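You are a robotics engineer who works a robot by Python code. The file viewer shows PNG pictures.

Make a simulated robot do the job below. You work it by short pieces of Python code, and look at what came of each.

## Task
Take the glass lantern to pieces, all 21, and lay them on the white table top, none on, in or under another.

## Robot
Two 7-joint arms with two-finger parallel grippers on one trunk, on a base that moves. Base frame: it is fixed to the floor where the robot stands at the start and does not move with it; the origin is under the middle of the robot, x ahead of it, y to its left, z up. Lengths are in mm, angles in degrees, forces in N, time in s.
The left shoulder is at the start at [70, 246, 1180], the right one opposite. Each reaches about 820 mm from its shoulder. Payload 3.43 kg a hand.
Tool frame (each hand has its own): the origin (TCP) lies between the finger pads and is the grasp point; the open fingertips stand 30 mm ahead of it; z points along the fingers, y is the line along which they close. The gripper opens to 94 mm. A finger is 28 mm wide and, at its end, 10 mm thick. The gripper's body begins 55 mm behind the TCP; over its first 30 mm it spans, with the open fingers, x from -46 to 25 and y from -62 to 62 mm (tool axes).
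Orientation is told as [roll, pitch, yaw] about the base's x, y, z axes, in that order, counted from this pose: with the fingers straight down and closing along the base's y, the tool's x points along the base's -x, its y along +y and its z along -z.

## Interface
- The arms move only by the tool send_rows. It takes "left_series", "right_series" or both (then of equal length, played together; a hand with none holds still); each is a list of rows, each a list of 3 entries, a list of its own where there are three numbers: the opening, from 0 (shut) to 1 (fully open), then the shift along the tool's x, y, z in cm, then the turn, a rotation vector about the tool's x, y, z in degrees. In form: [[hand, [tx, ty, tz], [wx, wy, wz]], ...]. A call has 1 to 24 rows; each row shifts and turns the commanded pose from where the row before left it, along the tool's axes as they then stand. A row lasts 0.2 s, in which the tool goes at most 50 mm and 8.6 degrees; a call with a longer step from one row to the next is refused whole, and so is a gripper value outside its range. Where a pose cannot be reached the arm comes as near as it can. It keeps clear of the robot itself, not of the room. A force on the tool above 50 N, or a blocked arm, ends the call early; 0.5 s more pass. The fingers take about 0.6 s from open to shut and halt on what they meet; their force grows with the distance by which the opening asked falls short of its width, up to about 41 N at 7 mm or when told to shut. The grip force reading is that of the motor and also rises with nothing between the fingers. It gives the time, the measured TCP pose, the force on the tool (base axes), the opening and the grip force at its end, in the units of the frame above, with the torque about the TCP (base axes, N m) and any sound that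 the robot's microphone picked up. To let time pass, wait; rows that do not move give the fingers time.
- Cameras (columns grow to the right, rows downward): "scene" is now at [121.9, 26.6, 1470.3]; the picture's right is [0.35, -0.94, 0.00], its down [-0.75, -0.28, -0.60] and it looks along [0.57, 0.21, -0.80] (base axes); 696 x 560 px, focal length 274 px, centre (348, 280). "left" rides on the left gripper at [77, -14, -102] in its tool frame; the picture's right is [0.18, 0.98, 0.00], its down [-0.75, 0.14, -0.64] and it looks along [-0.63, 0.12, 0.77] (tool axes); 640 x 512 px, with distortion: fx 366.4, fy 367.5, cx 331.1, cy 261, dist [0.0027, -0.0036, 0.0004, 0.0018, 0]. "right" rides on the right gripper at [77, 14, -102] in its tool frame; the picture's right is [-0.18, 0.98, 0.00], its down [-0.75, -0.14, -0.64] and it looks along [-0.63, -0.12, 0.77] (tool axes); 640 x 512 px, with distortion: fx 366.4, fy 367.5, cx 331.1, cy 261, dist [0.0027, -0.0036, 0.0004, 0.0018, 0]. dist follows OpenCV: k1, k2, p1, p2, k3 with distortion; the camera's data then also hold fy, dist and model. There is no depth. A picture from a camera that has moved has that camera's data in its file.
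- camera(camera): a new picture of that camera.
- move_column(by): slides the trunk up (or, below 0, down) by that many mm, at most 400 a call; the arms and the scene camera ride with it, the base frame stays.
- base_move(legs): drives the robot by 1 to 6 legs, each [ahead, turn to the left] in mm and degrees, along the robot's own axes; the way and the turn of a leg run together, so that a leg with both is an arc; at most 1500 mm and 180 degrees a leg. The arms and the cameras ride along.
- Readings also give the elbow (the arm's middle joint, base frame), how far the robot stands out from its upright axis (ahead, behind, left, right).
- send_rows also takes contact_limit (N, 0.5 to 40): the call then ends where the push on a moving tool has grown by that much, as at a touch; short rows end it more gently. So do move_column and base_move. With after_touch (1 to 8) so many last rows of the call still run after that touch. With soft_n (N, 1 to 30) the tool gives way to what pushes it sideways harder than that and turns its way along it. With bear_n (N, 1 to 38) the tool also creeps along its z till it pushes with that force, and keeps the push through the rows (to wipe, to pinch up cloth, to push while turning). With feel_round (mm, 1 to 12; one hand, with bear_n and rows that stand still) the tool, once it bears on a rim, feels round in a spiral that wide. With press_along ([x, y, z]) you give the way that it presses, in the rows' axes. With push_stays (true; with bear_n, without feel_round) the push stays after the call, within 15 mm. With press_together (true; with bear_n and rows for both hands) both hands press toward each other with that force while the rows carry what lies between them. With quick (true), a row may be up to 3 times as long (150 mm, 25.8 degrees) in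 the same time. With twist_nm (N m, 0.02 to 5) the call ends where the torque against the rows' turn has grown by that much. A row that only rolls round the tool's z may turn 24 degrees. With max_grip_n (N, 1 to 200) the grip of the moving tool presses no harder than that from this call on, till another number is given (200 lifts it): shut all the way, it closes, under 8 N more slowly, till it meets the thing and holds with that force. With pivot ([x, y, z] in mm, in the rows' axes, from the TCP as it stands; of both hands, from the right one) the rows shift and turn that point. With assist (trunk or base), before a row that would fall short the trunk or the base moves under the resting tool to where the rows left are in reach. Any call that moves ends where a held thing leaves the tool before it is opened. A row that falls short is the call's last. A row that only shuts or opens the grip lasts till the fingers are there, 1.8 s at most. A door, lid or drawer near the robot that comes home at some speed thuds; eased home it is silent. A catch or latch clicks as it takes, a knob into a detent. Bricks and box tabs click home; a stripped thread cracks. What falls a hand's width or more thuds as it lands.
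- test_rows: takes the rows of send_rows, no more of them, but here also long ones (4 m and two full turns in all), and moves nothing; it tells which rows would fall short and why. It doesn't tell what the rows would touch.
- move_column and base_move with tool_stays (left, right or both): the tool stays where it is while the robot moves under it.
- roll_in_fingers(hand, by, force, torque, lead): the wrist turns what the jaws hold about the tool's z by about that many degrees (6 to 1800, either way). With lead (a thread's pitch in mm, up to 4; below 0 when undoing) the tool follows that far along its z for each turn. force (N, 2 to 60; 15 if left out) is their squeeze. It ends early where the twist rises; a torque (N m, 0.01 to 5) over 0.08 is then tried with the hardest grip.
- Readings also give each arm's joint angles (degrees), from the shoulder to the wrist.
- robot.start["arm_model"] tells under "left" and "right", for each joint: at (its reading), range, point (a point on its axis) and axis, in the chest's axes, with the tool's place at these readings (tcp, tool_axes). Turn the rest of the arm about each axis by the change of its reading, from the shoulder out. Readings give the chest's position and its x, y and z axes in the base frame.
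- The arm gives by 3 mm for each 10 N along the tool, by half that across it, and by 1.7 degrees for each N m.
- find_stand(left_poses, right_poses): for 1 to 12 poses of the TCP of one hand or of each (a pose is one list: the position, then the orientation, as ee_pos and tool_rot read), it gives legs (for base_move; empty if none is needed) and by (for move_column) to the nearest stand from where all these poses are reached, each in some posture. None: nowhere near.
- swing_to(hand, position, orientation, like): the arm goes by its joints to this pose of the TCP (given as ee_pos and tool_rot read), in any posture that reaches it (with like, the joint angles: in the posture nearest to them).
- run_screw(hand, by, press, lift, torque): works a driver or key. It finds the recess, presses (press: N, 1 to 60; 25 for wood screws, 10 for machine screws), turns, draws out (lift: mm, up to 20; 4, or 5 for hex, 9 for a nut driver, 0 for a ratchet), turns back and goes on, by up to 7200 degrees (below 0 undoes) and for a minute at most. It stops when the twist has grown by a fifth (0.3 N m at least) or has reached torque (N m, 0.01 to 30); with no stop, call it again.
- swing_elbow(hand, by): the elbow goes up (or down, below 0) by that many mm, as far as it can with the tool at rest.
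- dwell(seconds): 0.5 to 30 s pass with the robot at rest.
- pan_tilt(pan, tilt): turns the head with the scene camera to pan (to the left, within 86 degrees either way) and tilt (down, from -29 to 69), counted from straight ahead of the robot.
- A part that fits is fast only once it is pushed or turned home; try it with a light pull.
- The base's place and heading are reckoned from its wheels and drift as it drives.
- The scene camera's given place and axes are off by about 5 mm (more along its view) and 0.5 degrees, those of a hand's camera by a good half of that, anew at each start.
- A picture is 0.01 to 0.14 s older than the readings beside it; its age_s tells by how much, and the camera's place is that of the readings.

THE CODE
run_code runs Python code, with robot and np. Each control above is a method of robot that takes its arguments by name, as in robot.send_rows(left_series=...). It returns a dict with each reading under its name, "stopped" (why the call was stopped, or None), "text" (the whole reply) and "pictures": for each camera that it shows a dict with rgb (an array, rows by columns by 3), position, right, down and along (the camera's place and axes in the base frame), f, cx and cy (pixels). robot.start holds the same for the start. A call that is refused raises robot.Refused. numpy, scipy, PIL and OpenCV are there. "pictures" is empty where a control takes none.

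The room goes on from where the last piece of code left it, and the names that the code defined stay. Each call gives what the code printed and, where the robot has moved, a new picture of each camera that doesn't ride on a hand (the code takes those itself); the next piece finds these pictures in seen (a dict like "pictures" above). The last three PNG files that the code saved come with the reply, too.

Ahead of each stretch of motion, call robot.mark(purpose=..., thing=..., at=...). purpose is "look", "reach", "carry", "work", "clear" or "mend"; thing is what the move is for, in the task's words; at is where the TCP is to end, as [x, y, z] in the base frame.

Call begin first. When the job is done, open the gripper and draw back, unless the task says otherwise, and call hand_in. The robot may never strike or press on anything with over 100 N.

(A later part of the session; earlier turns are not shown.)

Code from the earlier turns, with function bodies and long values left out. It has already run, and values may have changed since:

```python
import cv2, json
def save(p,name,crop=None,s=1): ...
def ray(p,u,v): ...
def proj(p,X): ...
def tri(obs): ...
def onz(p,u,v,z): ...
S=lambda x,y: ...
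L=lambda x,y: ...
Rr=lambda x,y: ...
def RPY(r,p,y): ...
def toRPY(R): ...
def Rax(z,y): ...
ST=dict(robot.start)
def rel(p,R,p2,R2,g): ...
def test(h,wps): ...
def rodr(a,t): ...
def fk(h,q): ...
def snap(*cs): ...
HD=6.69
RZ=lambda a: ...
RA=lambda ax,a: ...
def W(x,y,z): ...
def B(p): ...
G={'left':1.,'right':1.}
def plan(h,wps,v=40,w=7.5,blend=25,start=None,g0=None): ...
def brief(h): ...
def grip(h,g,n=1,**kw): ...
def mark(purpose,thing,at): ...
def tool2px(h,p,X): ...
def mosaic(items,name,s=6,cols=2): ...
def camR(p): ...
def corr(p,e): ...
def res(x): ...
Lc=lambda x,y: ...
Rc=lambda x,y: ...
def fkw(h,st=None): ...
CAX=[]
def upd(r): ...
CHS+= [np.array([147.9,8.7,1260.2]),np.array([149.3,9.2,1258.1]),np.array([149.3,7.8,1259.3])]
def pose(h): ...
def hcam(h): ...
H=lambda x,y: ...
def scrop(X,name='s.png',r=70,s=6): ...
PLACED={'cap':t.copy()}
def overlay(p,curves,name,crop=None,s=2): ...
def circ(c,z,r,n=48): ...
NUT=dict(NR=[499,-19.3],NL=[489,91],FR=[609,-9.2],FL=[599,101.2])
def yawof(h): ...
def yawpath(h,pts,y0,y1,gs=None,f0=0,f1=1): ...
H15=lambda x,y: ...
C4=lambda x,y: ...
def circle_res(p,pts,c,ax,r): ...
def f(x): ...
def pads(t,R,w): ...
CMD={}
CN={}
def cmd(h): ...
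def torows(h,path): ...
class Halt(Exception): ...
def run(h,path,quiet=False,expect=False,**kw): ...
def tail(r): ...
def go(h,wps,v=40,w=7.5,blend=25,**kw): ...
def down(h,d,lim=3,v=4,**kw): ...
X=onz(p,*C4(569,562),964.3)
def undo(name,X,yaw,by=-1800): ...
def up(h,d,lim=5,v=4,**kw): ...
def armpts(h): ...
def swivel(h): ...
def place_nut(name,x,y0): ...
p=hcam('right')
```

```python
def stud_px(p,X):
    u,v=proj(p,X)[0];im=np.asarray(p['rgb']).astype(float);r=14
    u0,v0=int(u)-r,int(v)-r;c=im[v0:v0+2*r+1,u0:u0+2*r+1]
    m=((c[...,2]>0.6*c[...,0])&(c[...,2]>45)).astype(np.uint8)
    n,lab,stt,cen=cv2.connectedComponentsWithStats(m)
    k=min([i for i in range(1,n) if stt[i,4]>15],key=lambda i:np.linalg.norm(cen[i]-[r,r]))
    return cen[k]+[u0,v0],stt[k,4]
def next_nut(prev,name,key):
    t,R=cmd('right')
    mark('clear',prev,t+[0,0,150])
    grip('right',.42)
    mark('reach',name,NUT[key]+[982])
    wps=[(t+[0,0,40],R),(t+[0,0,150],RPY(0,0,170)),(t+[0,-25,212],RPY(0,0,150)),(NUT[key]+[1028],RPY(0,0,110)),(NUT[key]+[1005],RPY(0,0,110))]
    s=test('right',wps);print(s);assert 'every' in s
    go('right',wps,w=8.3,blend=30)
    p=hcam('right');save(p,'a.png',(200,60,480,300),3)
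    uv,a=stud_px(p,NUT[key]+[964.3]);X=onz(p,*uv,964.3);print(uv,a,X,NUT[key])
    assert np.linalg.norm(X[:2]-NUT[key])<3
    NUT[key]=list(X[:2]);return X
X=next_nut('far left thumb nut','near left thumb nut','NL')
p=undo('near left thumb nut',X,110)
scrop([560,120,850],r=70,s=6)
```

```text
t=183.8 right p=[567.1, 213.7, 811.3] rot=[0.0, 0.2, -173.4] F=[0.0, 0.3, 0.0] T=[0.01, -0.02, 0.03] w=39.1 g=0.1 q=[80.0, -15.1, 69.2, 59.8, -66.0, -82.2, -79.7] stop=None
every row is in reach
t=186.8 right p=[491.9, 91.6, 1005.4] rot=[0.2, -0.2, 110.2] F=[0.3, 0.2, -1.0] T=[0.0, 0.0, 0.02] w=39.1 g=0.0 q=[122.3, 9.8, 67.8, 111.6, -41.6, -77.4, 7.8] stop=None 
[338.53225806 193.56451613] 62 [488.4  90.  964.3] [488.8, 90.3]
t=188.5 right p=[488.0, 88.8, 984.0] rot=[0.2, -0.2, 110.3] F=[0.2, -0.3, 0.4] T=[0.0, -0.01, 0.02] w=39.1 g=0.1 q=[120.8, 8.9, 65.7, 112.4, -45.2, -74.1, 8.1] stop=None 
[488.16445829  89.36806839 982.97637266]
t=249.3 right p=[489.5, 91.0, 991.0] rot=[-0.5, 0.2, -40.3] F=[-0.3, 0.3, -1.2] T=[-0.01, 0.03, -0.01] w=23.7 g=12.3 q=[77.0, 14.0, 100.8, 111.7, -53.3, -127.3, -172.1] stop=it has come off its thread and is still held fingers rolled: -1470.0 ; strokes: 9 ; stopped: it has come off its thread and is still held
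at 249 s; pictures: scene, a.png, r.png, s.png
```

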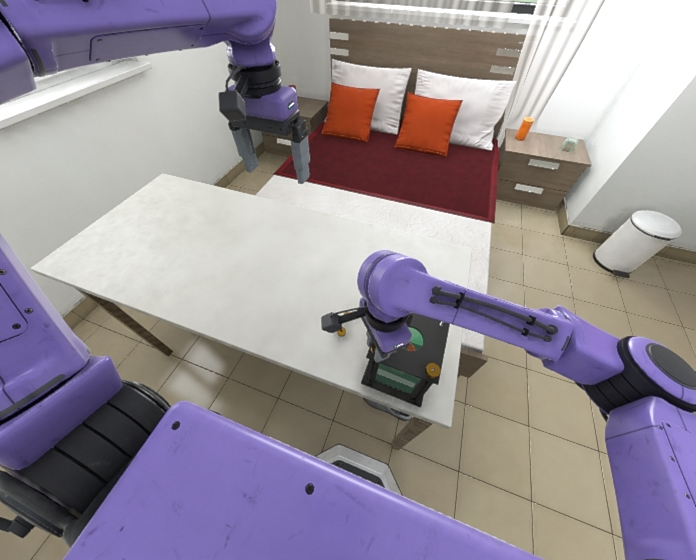

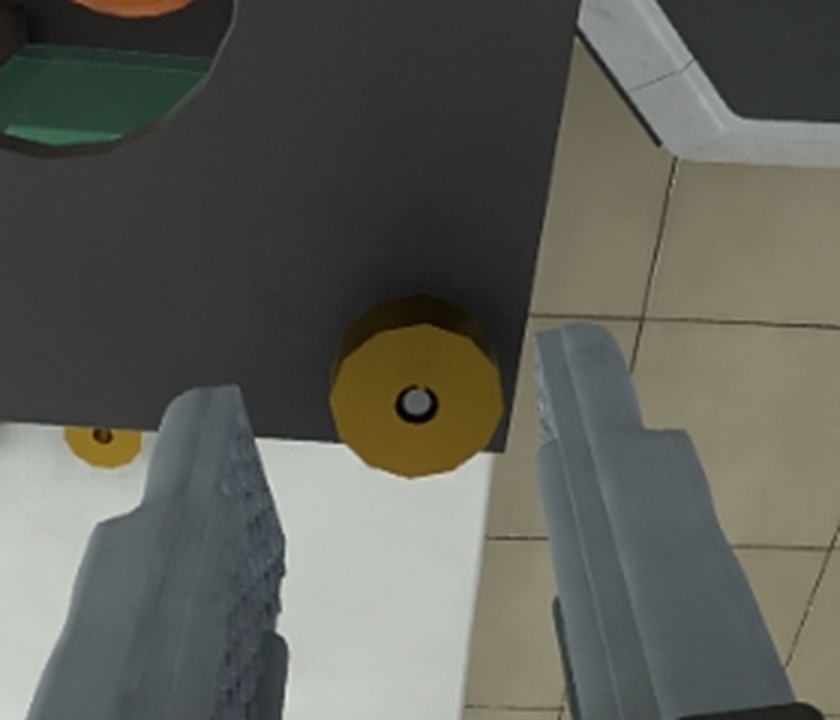

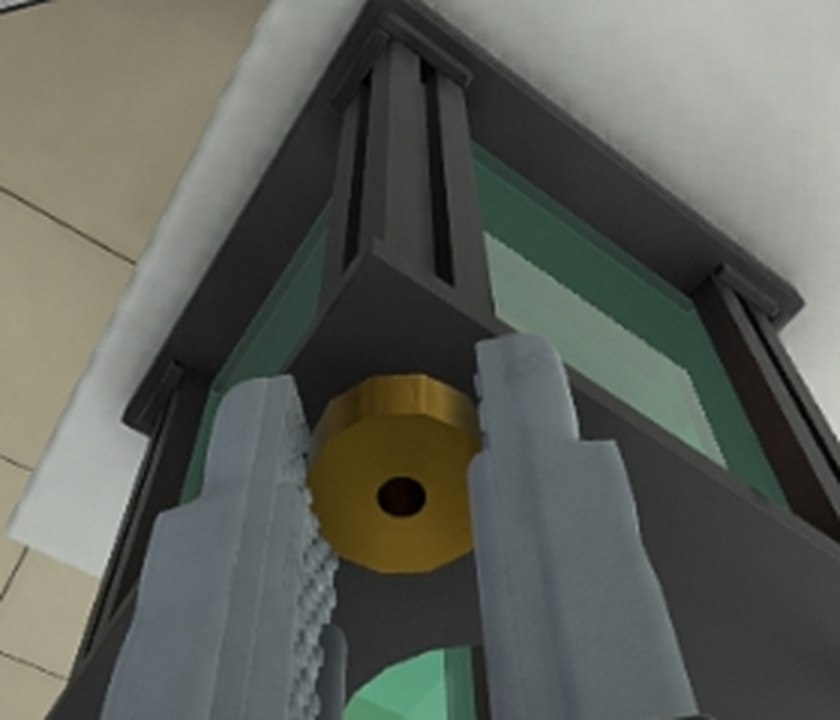

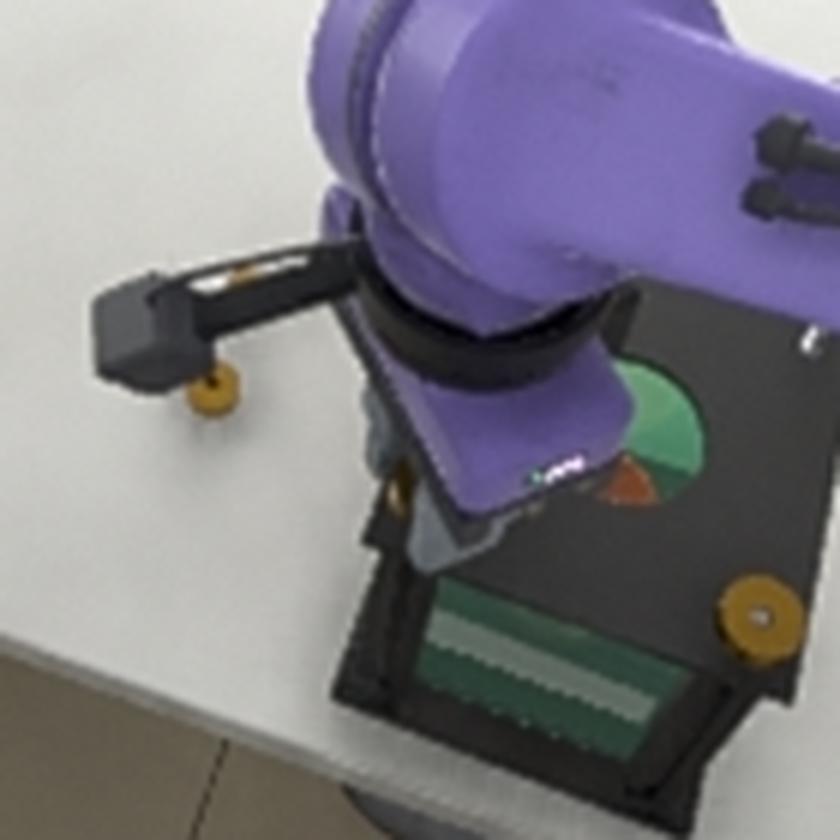

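```python
G['right']=0.
up('right',20,5,max_grip_n=15)
place_nut('near left thumb nut',395,320)
p=hcam('right');save(p,'b.png',None,1.2)
X=next_nut('near left thumb nut','near right thumb nut','NR')
p=undo('near right thumb nut',X,110)
scrop([560,120,850],r=70,s=6)
```

```text
t=250.8 right p=[489.2, 90.2, 1011.8] rot=[-0.5, 0.2, -40.3] F=[0.1, -0.5, -0.4] T=[-0.03, 0.01, -0.02] w=23.7 g=12.3 q=[80.4, 14.0, 101.4, 111.7, -49.5, -127.5, -171.4] stop=None 
every row is in reach
t=255.2 right p=[524.1, 209.5, 897.8] rot=[0.2, 0.1, -173.1] F=[0.1, -0.4, -0.3] T=[0.04, 0.01, -0.03] w=23.7 g=11.9 q=[91.9, -10.8, 73.3, 77.3, -58.6, -88.0, -67.5] stop=None 
14.1 [ 515. -113. 1179.]
t=256.3 right p=[522.6, 207.7, 822.2] rot=[0.2, 0.1, -173.0] F=[0.1, 0.2, -0.8] T=[-0.02, 0.0, -0.03] w=23.7 g=12.0 q=[83.6, -13.0, 67.9, 72.1, -66.7, -81.3, -70.9] stop=None 
t=257.5 right p=[521.2, 208.9, 814.3] rot=[0.2, 0.1, -173.0] F=[0.3, 0.6, -0.3] T=[0.01, -0.01, 0.03] w=23.7 g=12.5 q=[82.9, -13.7, 67.0, 70.9, -67.0, -80.2, -71.5] stop=stopped in row 4 (right hand): the force on the tool changed by as much as was asked; the commanded pose now lies on the row's line, as far along as the tool got 
[521.30568448 208.7584925  814.49557629] (12.7, array([ 506., -101., 1132.]))
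t=258.3 right p=[521.3, 208.9, 814.1] rot=[0.2, 0.1, -173.0] F=[-0.7, -0.5, 0.4] T=[0.02, -0.03, 0.0] w=39.8 g=0.0 q=[82.9, -13.8, 67.0, 70.7, -67.0, -80.2, -71.6] stop=None
every row is in reach
t=261.6 right p=[497.0, -19.4, 1002.5] rot=[0.1, -0.2, 109.9] F=[0.3, 0.4, -0.4] T=[-0.02, -0.01, -0.01] w=39.8 g=0.1 q=[126.6, 31.4, 60.9, 128.9, -47.5, -77.1, 3.4] stop=None 
[330. 198.] 65 [498.4 -18.8 964.3] [498.8, -18.5]
t=263.2 right p=[500.2, -19.4, 984.2] rot=[0.1, -0.2, 109.9] F=[0.1, 0.5, 0.2] T=[0.03, -0.02, -0.05] w=39.8 g=0.1 q=[123.5, 30.6, 59.7, 128.4, -51.8, -75.4, 4.0] stop=None 
[499.91075367 -18.71586783 982.47287247]
t=324.3 right p=[500.4, -18.3, 990.7] rot=[-0.4, 0.3, -50.6] F=[1.2, 0.6, 0.4] T=[0.01, -0.05, -0.01] w=23.9 g=12.3 q=[80.6, 37.8, 98.8, 128.2, -52.8, -119.6, -172.4] stop=it has come off its thread and is still held fingers rolled: -1460.0 ; strokes: 9 ; stopped: it has come off its thread and is still held
at 324 s; pictures: scene, a.png, r.png, s.png
```

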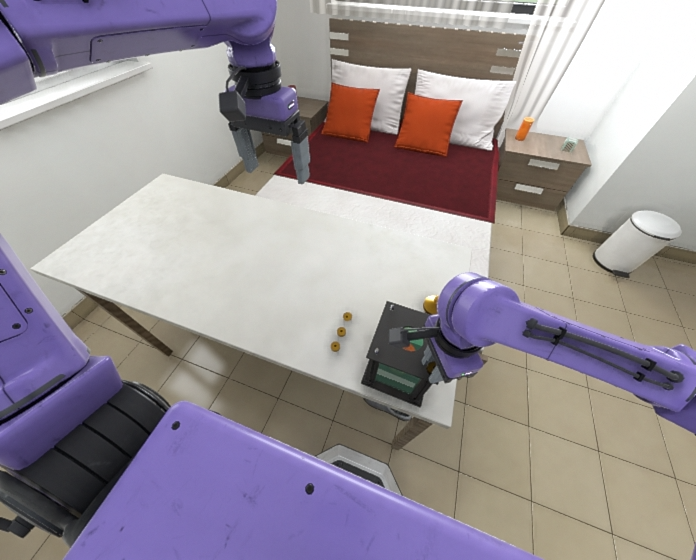

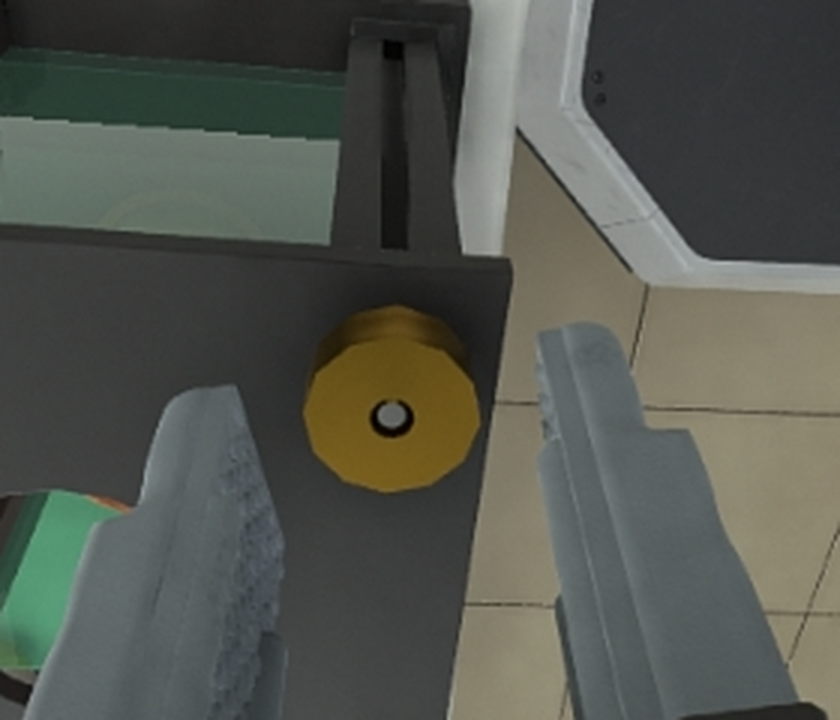

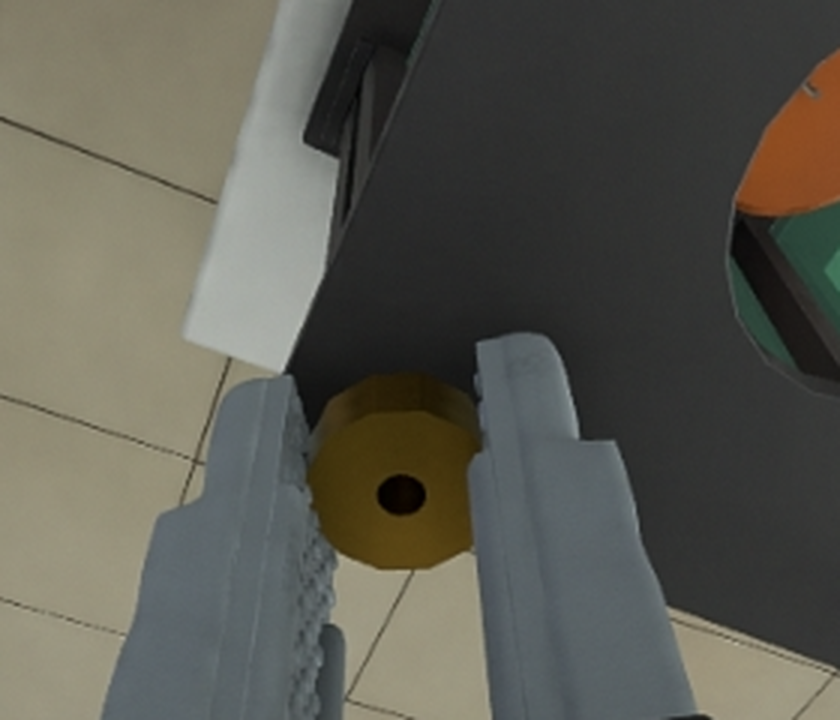

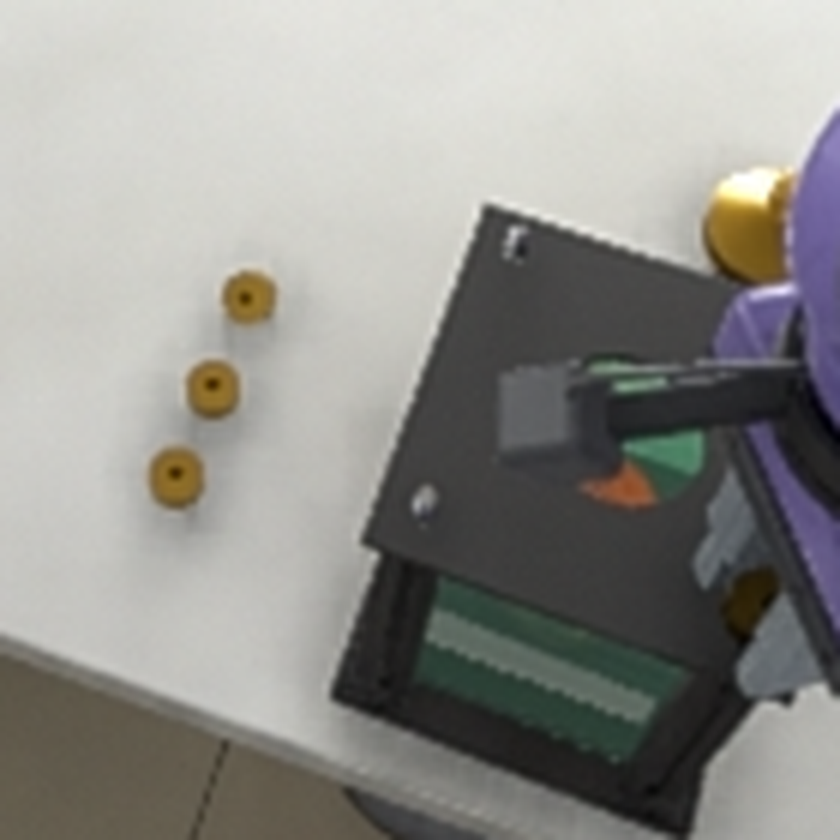

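```python
G['right']=0.
up('right',20,5,max_grip_n=15)
place_nut('near right thumb nut',351,309.4)
t,R=cmd('right');PK=W(400,-340,1060)
mark('clear','near right thumb nut',PK)
grip('right',.42)
wps=[(t+[0,0,40],R),(t+[0,0,150],RPY(0,0,170)),(t+[5,-25,225],RPY(0,0,150)),(PK,RPY(0,0,40),.8)]
s=test('right',wps);print(s);assert 'every' in s
go('right',wps,w=8.3,blend=30)
SC1,c=scrop([560,120,850],r=80,s=6);print(c)
```

```text
t=325.8 right p=[501.1, -19.8, 1012.1] rot=[-0.4, 0.3, -50.6] F=[-0.2, 0.6, 0.1] T=[0.05, -0.01, -0.01] w=23.9 g=12.3 q=[84.1, 37.9, 99.4, 128.1, -48.5, -120.4, -171.7] stop=None 
every row is in reach
t=329.7 right p=[480.3, 206.8, 900.2] rot=[-0.1, 0.1, -173.2] F=[-0.1, -0.4, -1.1] T=[-0.02, -0.02, -0.03] w=23.9 g=12.1 q=[97.1, -12.0, 70.2, 85.5, -57.3, -82.3, -61.9] stop=None 
20.0 [ 512. -108. 1202.]
t=330.8 right p=[480.7, 203.4, 821.7] rot=[0.0, 0.1, -173.1] F=[-0.2, -0.4, -0.5] T=[-0.01, 0.01, -0.01] w=23.9 g=12.5 q=[87.6, -14.5, 63.5, 79.6, -66.5, -75.6, -64.9] stop=None 
t=332.2 right p=[479.3, 203.9, 811.8] rot=[-0.1, 0.1, -173.1] F=[-0.5, -0.2, 0.4] T=[0.03, 0.0, 0.02] w=23.9 g=12.4 q=[86.9, -15.0, 62.4, 79.0, -67.2, -74.3, -65.2] stop=stopped in row 4 (right hand): the force on the tool changed by as much as was asked; the commanded pose now lies on the row's line, as far along as the tool got 
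[478.77826499 203.54142704 811.6253492 ] (18.3, array([ 506.,  -96., 1152.]))
t=332.8 right p=[477.7, 202.9, 810.4] rot=[-0.1, 0.2, -173.1] F=[-0.7, 1.1, 0.5] T=[0.0, 0.02, 0.0] w=39.5 g=0.0 q=[86.9, -15.0, 62.3, 79.1, -67.3, -74.2, -65.1] stop=None
every row is in reach
t=337.6 right p=[585.0, -280.3, 1062.3] rot=[0.2, 0.2, 40.4] F=[0.0, 0.1, -0.2] T=[0.02, 0.0, -0.01] w=73.6 g=0.0 q=[155.3, 79.0, 34.0, 123.4, -39.9, -112.3, 42.2] stop=None 
(np.int64(296), np.int64(257), 6)
at 338 s; pictures: scene, s.png
```

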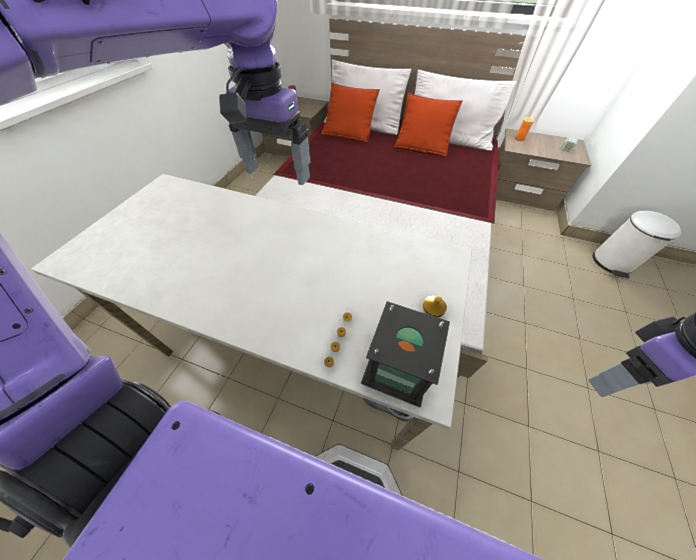

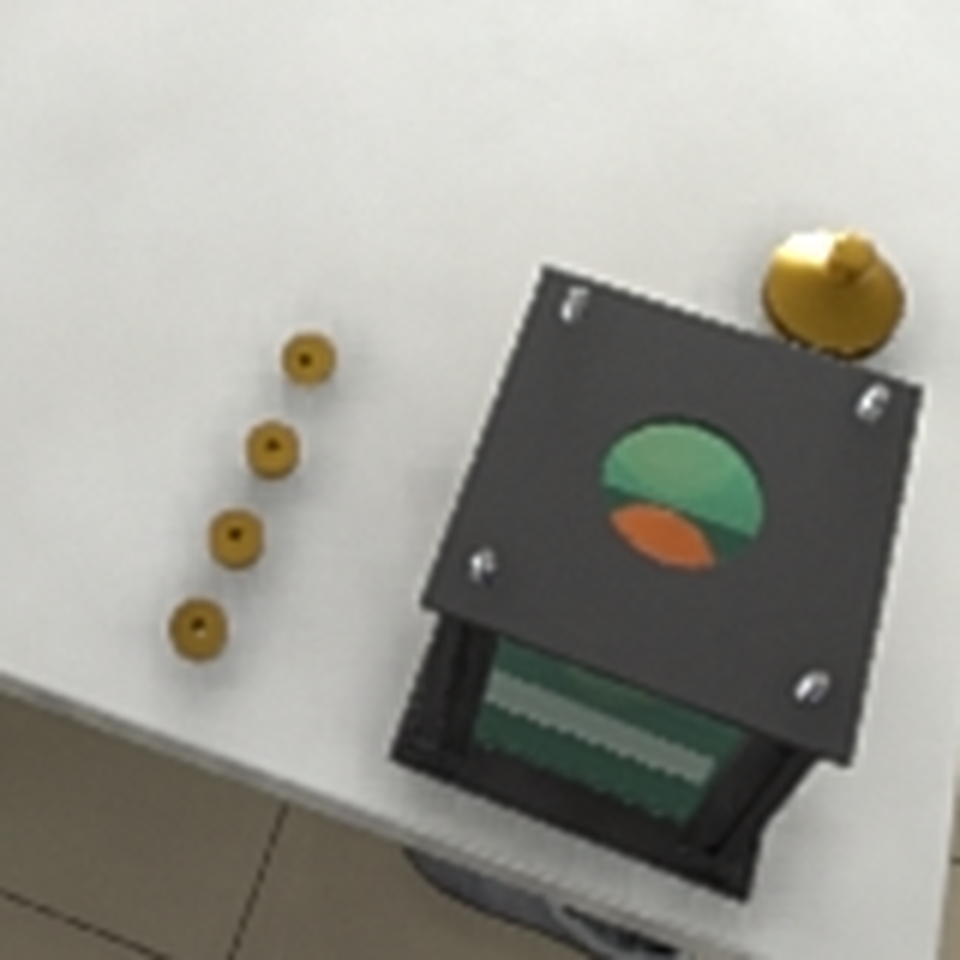

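```python
LC=np.array([548.1,40.8,0]);LY=5.35
def LW(x,y,z): return LC+RZ(LY)@np.array([x,y,z],float)
def LB(p): return (RZ(-LY)@(np.array(p,float)-LC)).round(1)
R=RPY(0,0,LY)
print(test('left',[(LW(0,-47,1030),R),(LW(0,-47,972),R),(LW(0,-47,1030),R),(W(440,250,1030),R),(W(400,700,900),RPY(0,0,HD)),(W(400,700,808),RPY(0,0,HD))]))
mark('reach','lantern roof',LW(0,-47,972))
go('left',[(LW(5,-35,1075),R,.7),(LW(0,-47,1025),R,.7)],blend=35)
p=hcam('left');P9=p
def sq(h,z,n=15): 
    s=np.linspace(-h,h,n);return np.array([LW(a,b,z) for a in s for b in(-h,h)]+[LW(b,a,z) for a in s for b in(-h,h)])
studs=np.array([LW(a,b,964.3) for a in(-55,55) for b in(-55,55)])
overlay(p,[sq(71,949.5),studs,circ(LC,949.5,26.5)],'l.png',None,2)
```

```text
every row is in reach
t=340.7 left p=[554.0, -8.1, 1026.1] rot=[0.0, -0.3, 5.3] F=[0.0, -0.7, 0.7] T=[0.0, 0.01, 0.02] w=66.0 g=0.0 q=[147.0, -12.0, 45.1, 98.7, -3.8, -59.8, 71.6] stop=None
at 341 s; pictures: scene, l.png
```

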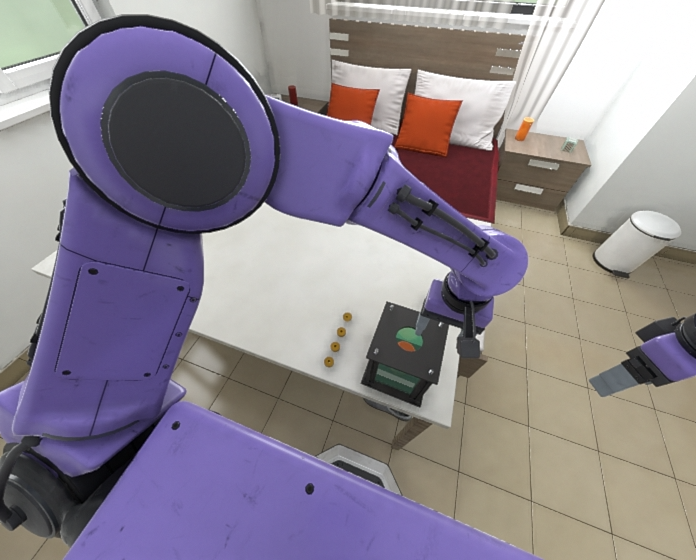

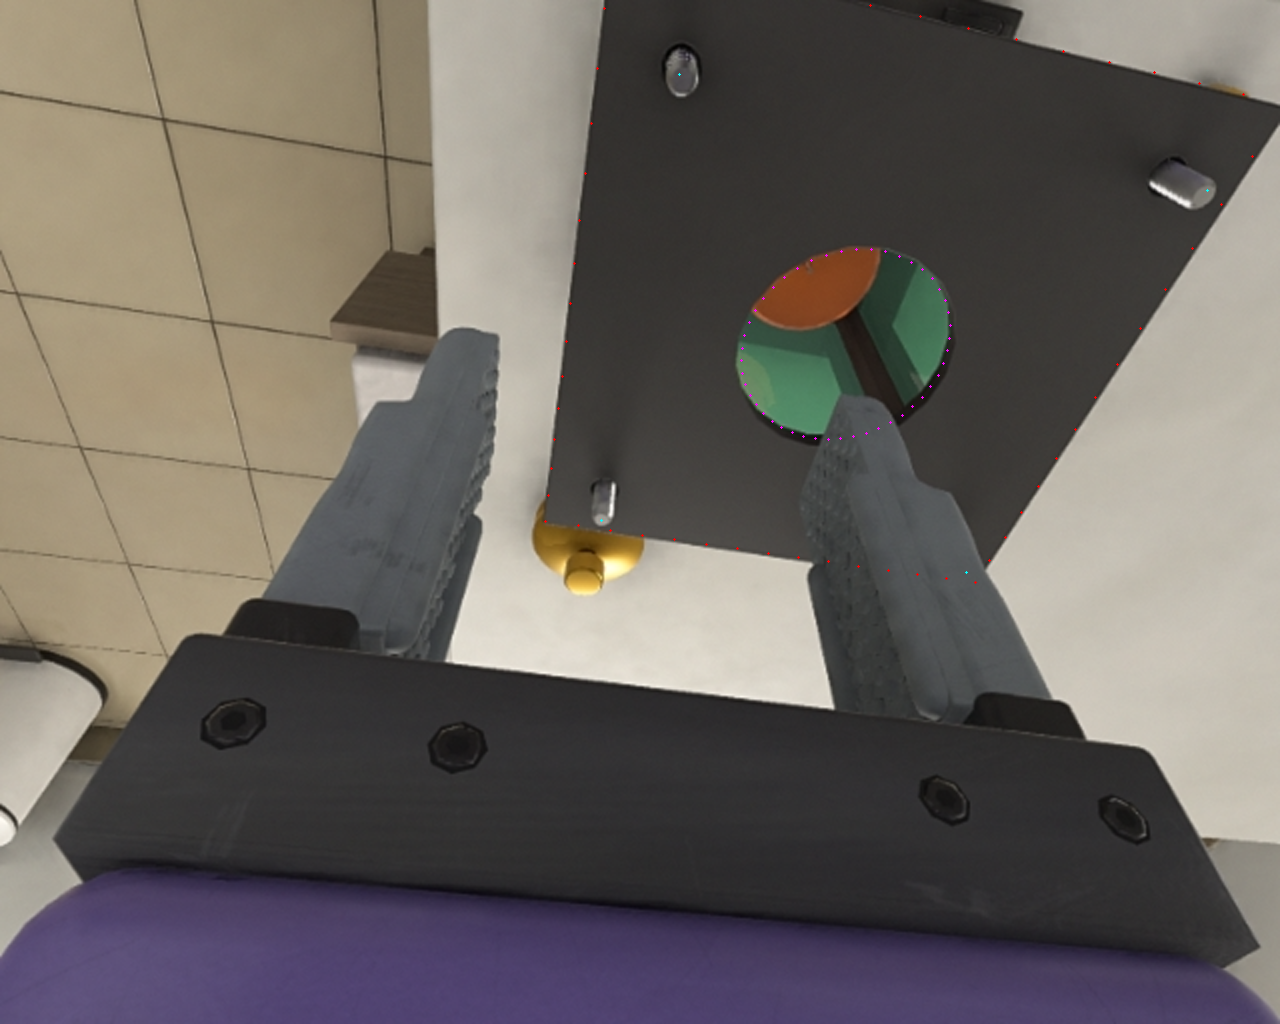

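```python
go('left',[(LW(.8,-47.5,990),R,.62)],v=25,quiet=True)
go('left',[(LW(.8,-47.5,971),R)],v=6,contact_limit=4);print(LB(pose('left')[0]))
grip('left',0,n=2,max_grip_n=35);print(ST.get('left_mean force'),LB(pose('left')[0]))
p=hcam('left');save(p,'a.png',None,1.5)
mark('carry','lantern roof',W(400,700,808))
up('left',8,10,v=3)
p=hcam('left');save(p,'l.png',None,1.5)
```

```text
t=343.1 left p=[554.3, -5.7, 971.3] rot=[-0.2, 0.3, 5.4] F=[-0.1, 0.0, 0.0] T=[0.04, 0.03, 0.01] w=59.9 g=0.1 q=[140.0, -14.1, 43.3, 99.1, -11.1, -52.6, 72.8] stop=None 
[ 6.000e-01 -4.660e+01  9.708e+02]
t=344.1 left p=[554.2, -7.5, 970.7] rot=[-0.2, 0.3, 5.4] F=[2.2, -3.0, -1.1] T=[-0.08, 0.04, 0.01] w=43.5 g=32.6 q=[140.0, -14.2, 43.3, 99.0, -11.0, -52.5, 72.8] stop=None
[0.98, -2.59, -0.16] [ 7.000e-01 -4.780e+01  9.706e+02]
t=345.2 left p=[553.1, -7.8, 977.4] rot=[-0.4, 0.4, 5.2] F=[-0.2, -2.3, -4.6] T=[-0.19, -0.01, -0.06] w=43.5 g=32.9 q=[140.5, -13.6, 43.7, 99.0, -10.6, -53.2, 72.7] stop=None
at 345 s; pictures: scene, a.png, l.png
```

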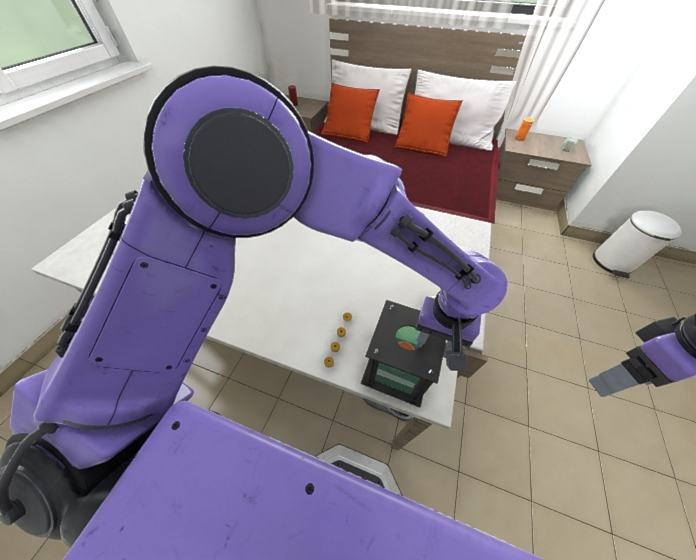

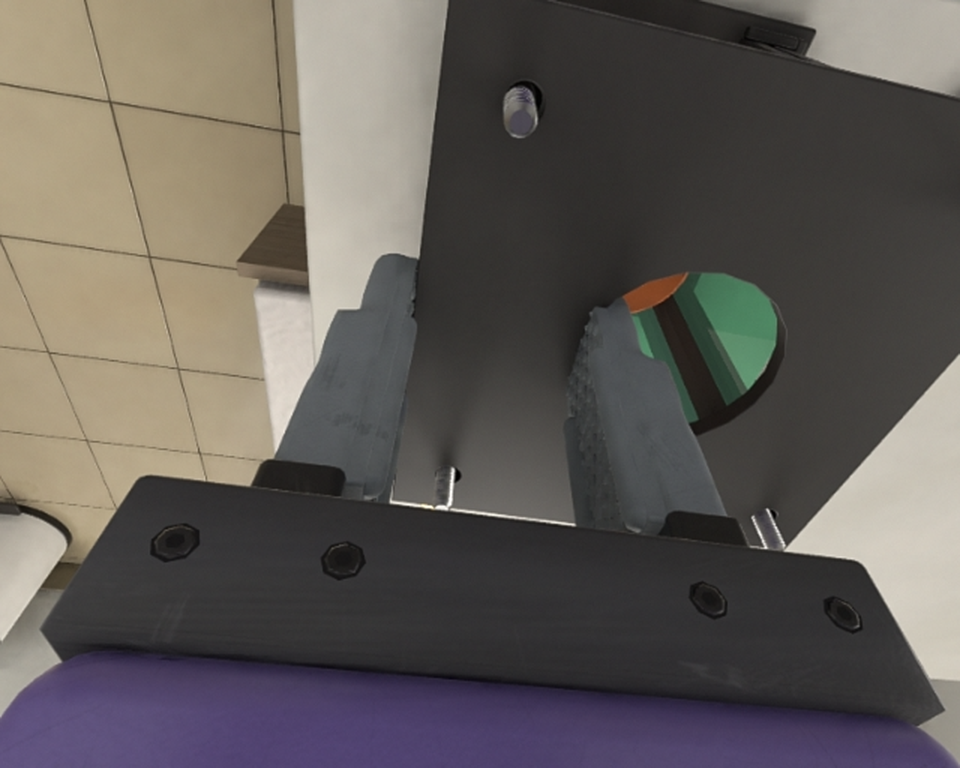

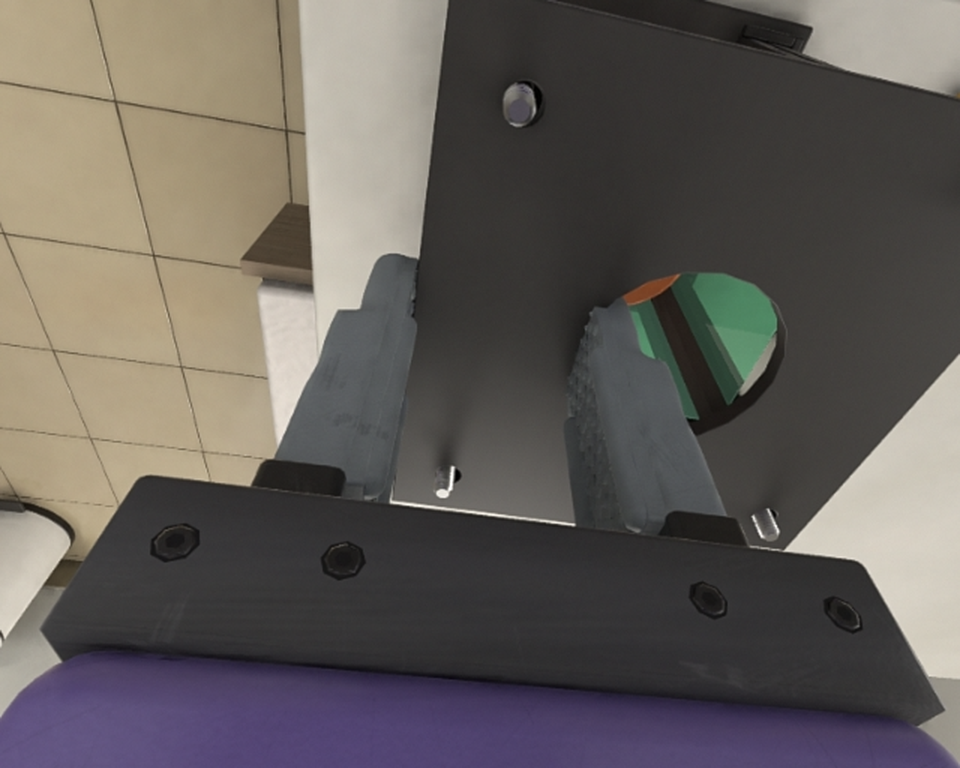

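```python
t,R=cmd('left')
go('left',[(t+[0,-.8,4],R),(t+[0,-.8,30],R)],v=5,blend=0,contact_limit=6)
p=hcam('left');save(p,'l.png',None,1.5)
scrop([550,40,900])
```

```text
t=347.0 left p=[552.6, -8.1, 1007.9] rot=[0.1, -0.1, 5.3] F=[0.7, 0.4, -2.9] T=[-0.14, -0.02, -0.03] w=43.5 g=32.8 q=[144.0, -12.0, 45.5, 98.9, -7.7, -58.0, 73.7] stop=None
at 347 s; pictures: scene, l.png, s.png
```

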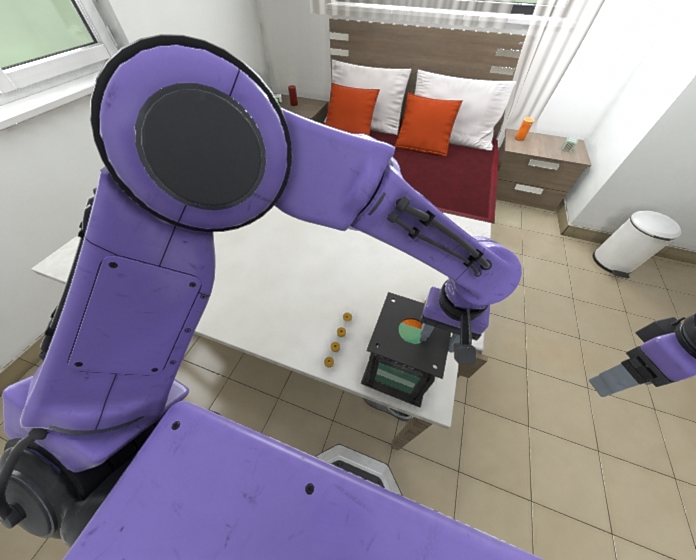

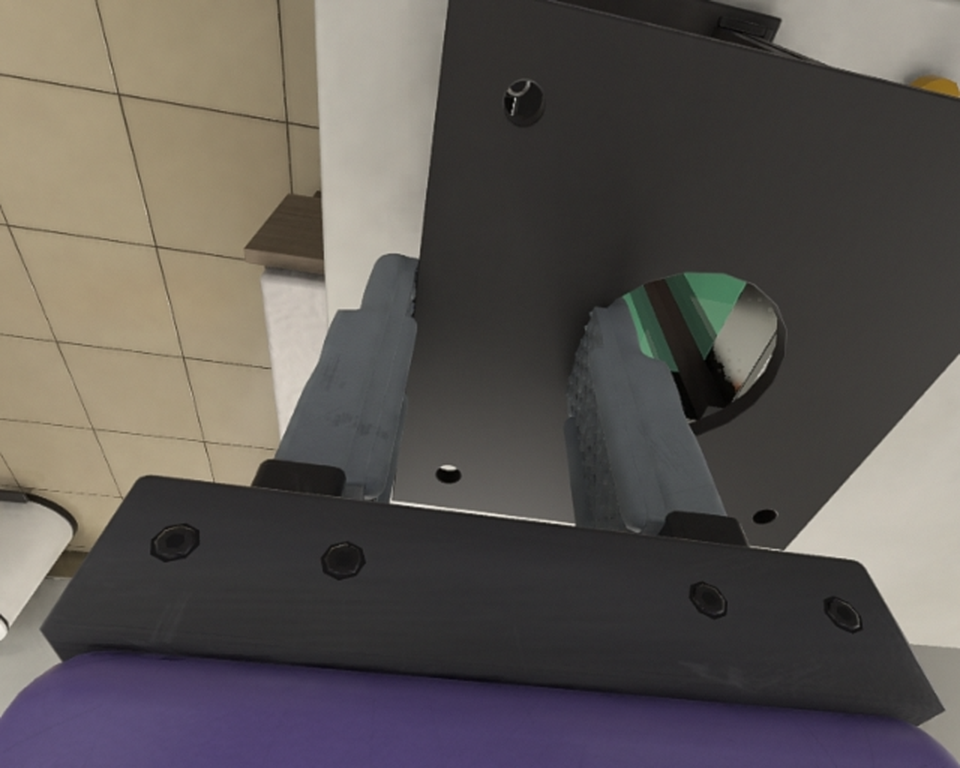

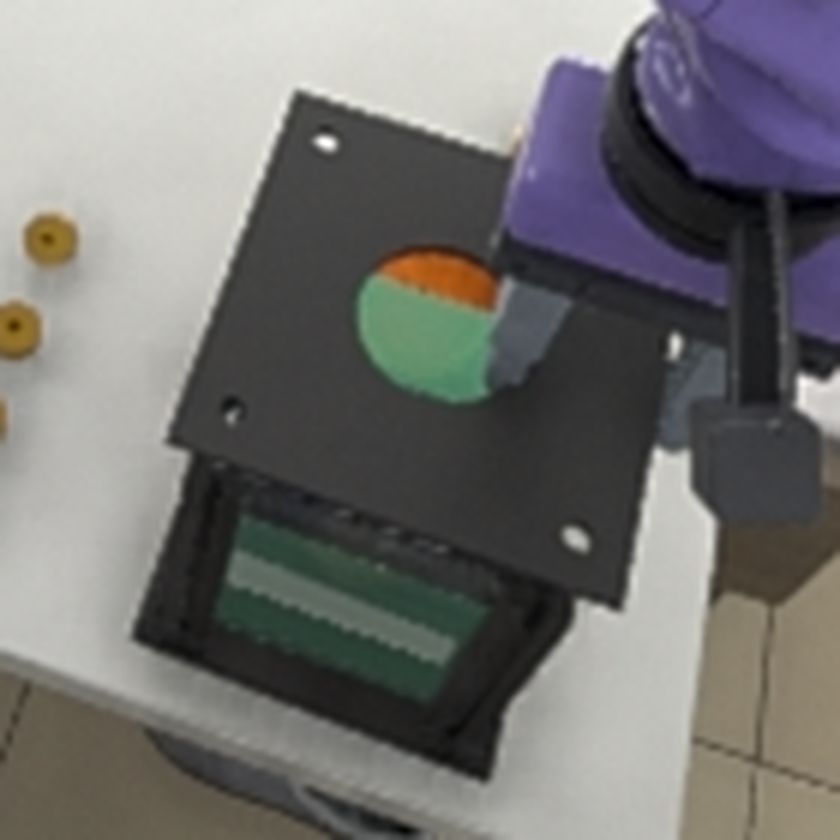

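```python
t,R=cmd('left');R2=RPY(0,0,HD)
wps=[(t+[0,10,25],R),(W(440,250,1035),R),(W(400,680,900),R2),(W(400,700,850),R2),(W(400,700,824),R2)]
s=test('left',wps);print(s);assert 'every' in s
go('left',wps,v=35,blend=40)
down('left',28,4,v=3);print(pose('left')[0])
p=hcam('left');save(p,'l.png',None,1.5)
SC2,c=scrop([550,40,890],r=60,s=8);print(c)
```

```text
every row is in reach
t=353.4 left p=[459.0, 750.3, 825.7] rot=[0.2, -0.1, 6.9] F=[-0.2, -1.0, -2.2] T=[-0.15, 0.02, 0.0] w=43.5 g=32.4 q=[114.6, 67.2, 6.4, 55.2, -21.6, -60.8, -21.8] stop=None 
t=355.5 left p=[462.0, 750.1, 810.6] rot=[0.0, 0.0, 6.9] F=[-0.2, 0.2, -3.2] T=[-0.12, -0.01, -0.01] w=43.5 g=33.0 q=[108.3, 65.9, 9.7, 52.6, -18.8, -59.8, -23.6] stop=stopped in row 8 (left hand): the force on the tool changed by as much as was asked; the commanded pose now lies on the row's line, as far along as the tool got 
[461.51111052 749.65669001 810.33117165]
(np.int64(349), np.int64(288), 8)
at 355 s; pictures: scene, l.png, s.png
```

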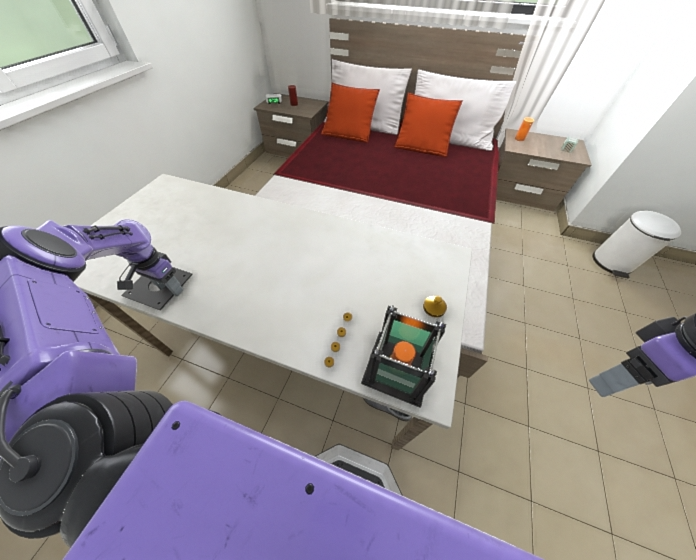

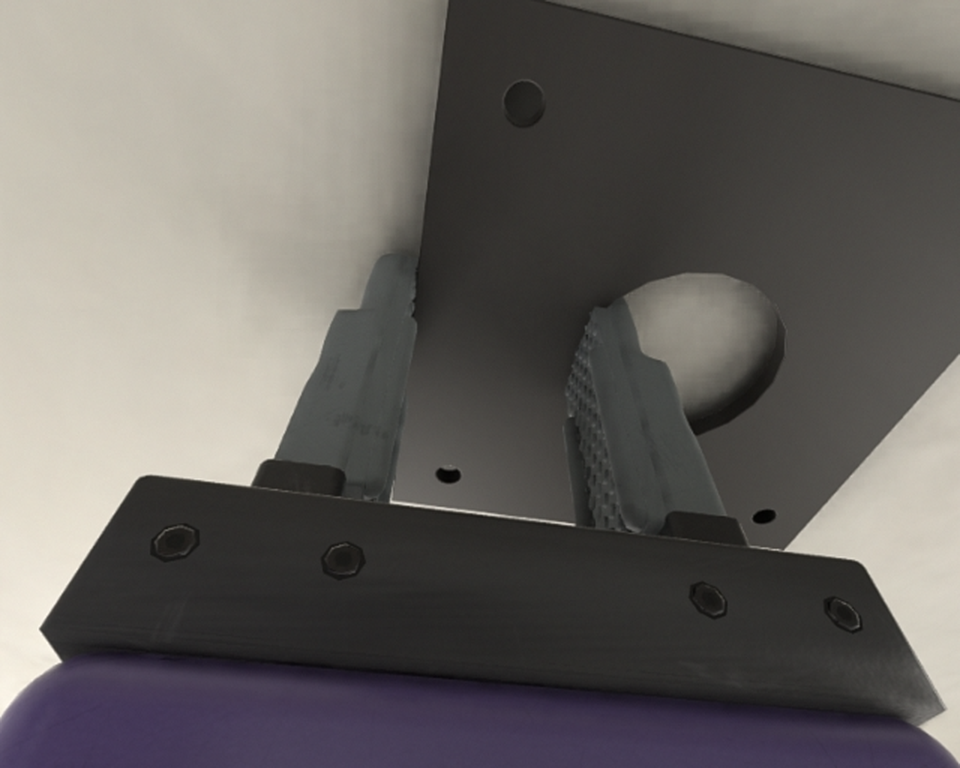

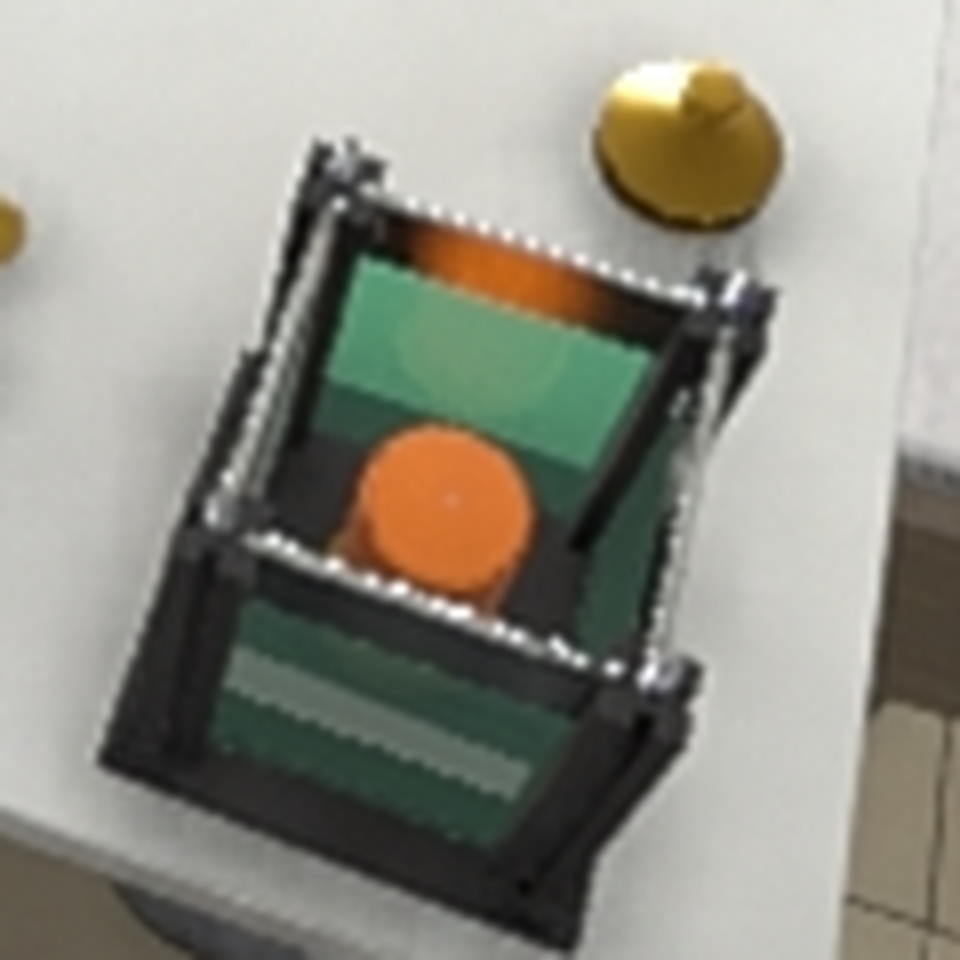

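```python
TZ=779
t,R=cmd('left');PLACED['roof']=t.copy()
mark('clear','lantern roof',t+[0,0,60])
run('left',[(t-[0,0,1.2],R,0),(t-[0,0,1.2],R,0),(t-[0,0,1.2],R,.6),(t-[0,0,1.2],R,.6)])
p=hcam('left');save(p,'a.png',None,1)
mark('reach','left top strip',LW(0,55,960))
R2=RPY(0,0,LY)
wps=[(t+[0,0,50],R),(t+[15,-60,110],R),(W(430,220,1040),R2,.5),(LW(0,55,1035),R2,.4)]
s=test('left',wps);print(s);assert 'every' in s
go('left',wps,blend=30)
p=hcam('left');P10=p;save(p,'l.png',None,2)
```

```text
t=356.5 left p=[461.4, 751.1, 810.2] rot=[0.0, 0.1, 6.8] F=[0.8, -0.7, 1.7] T=[-0.09, -0.01, 0.03] w=56.6 g=0.0 q=[107.0, 65.7, 10.6, 51.5, -17.9, -60.2, -24.2] stop=None 
every row is in reach
t=361.3 left p=[540.6, 93.0, 1033.6] rot=[-0.1, 0.2, 5.4] F=[-0.6, 0.3, 0.2] T=[0.02, 0.02, 0.01] w=37.7 g=0.0 q=[157.2, -3.6, 34.6, 113.9, 0.6, -53.6, 55.9] stop=None
at 361 s; pictures: scene, a.png, l.png
```

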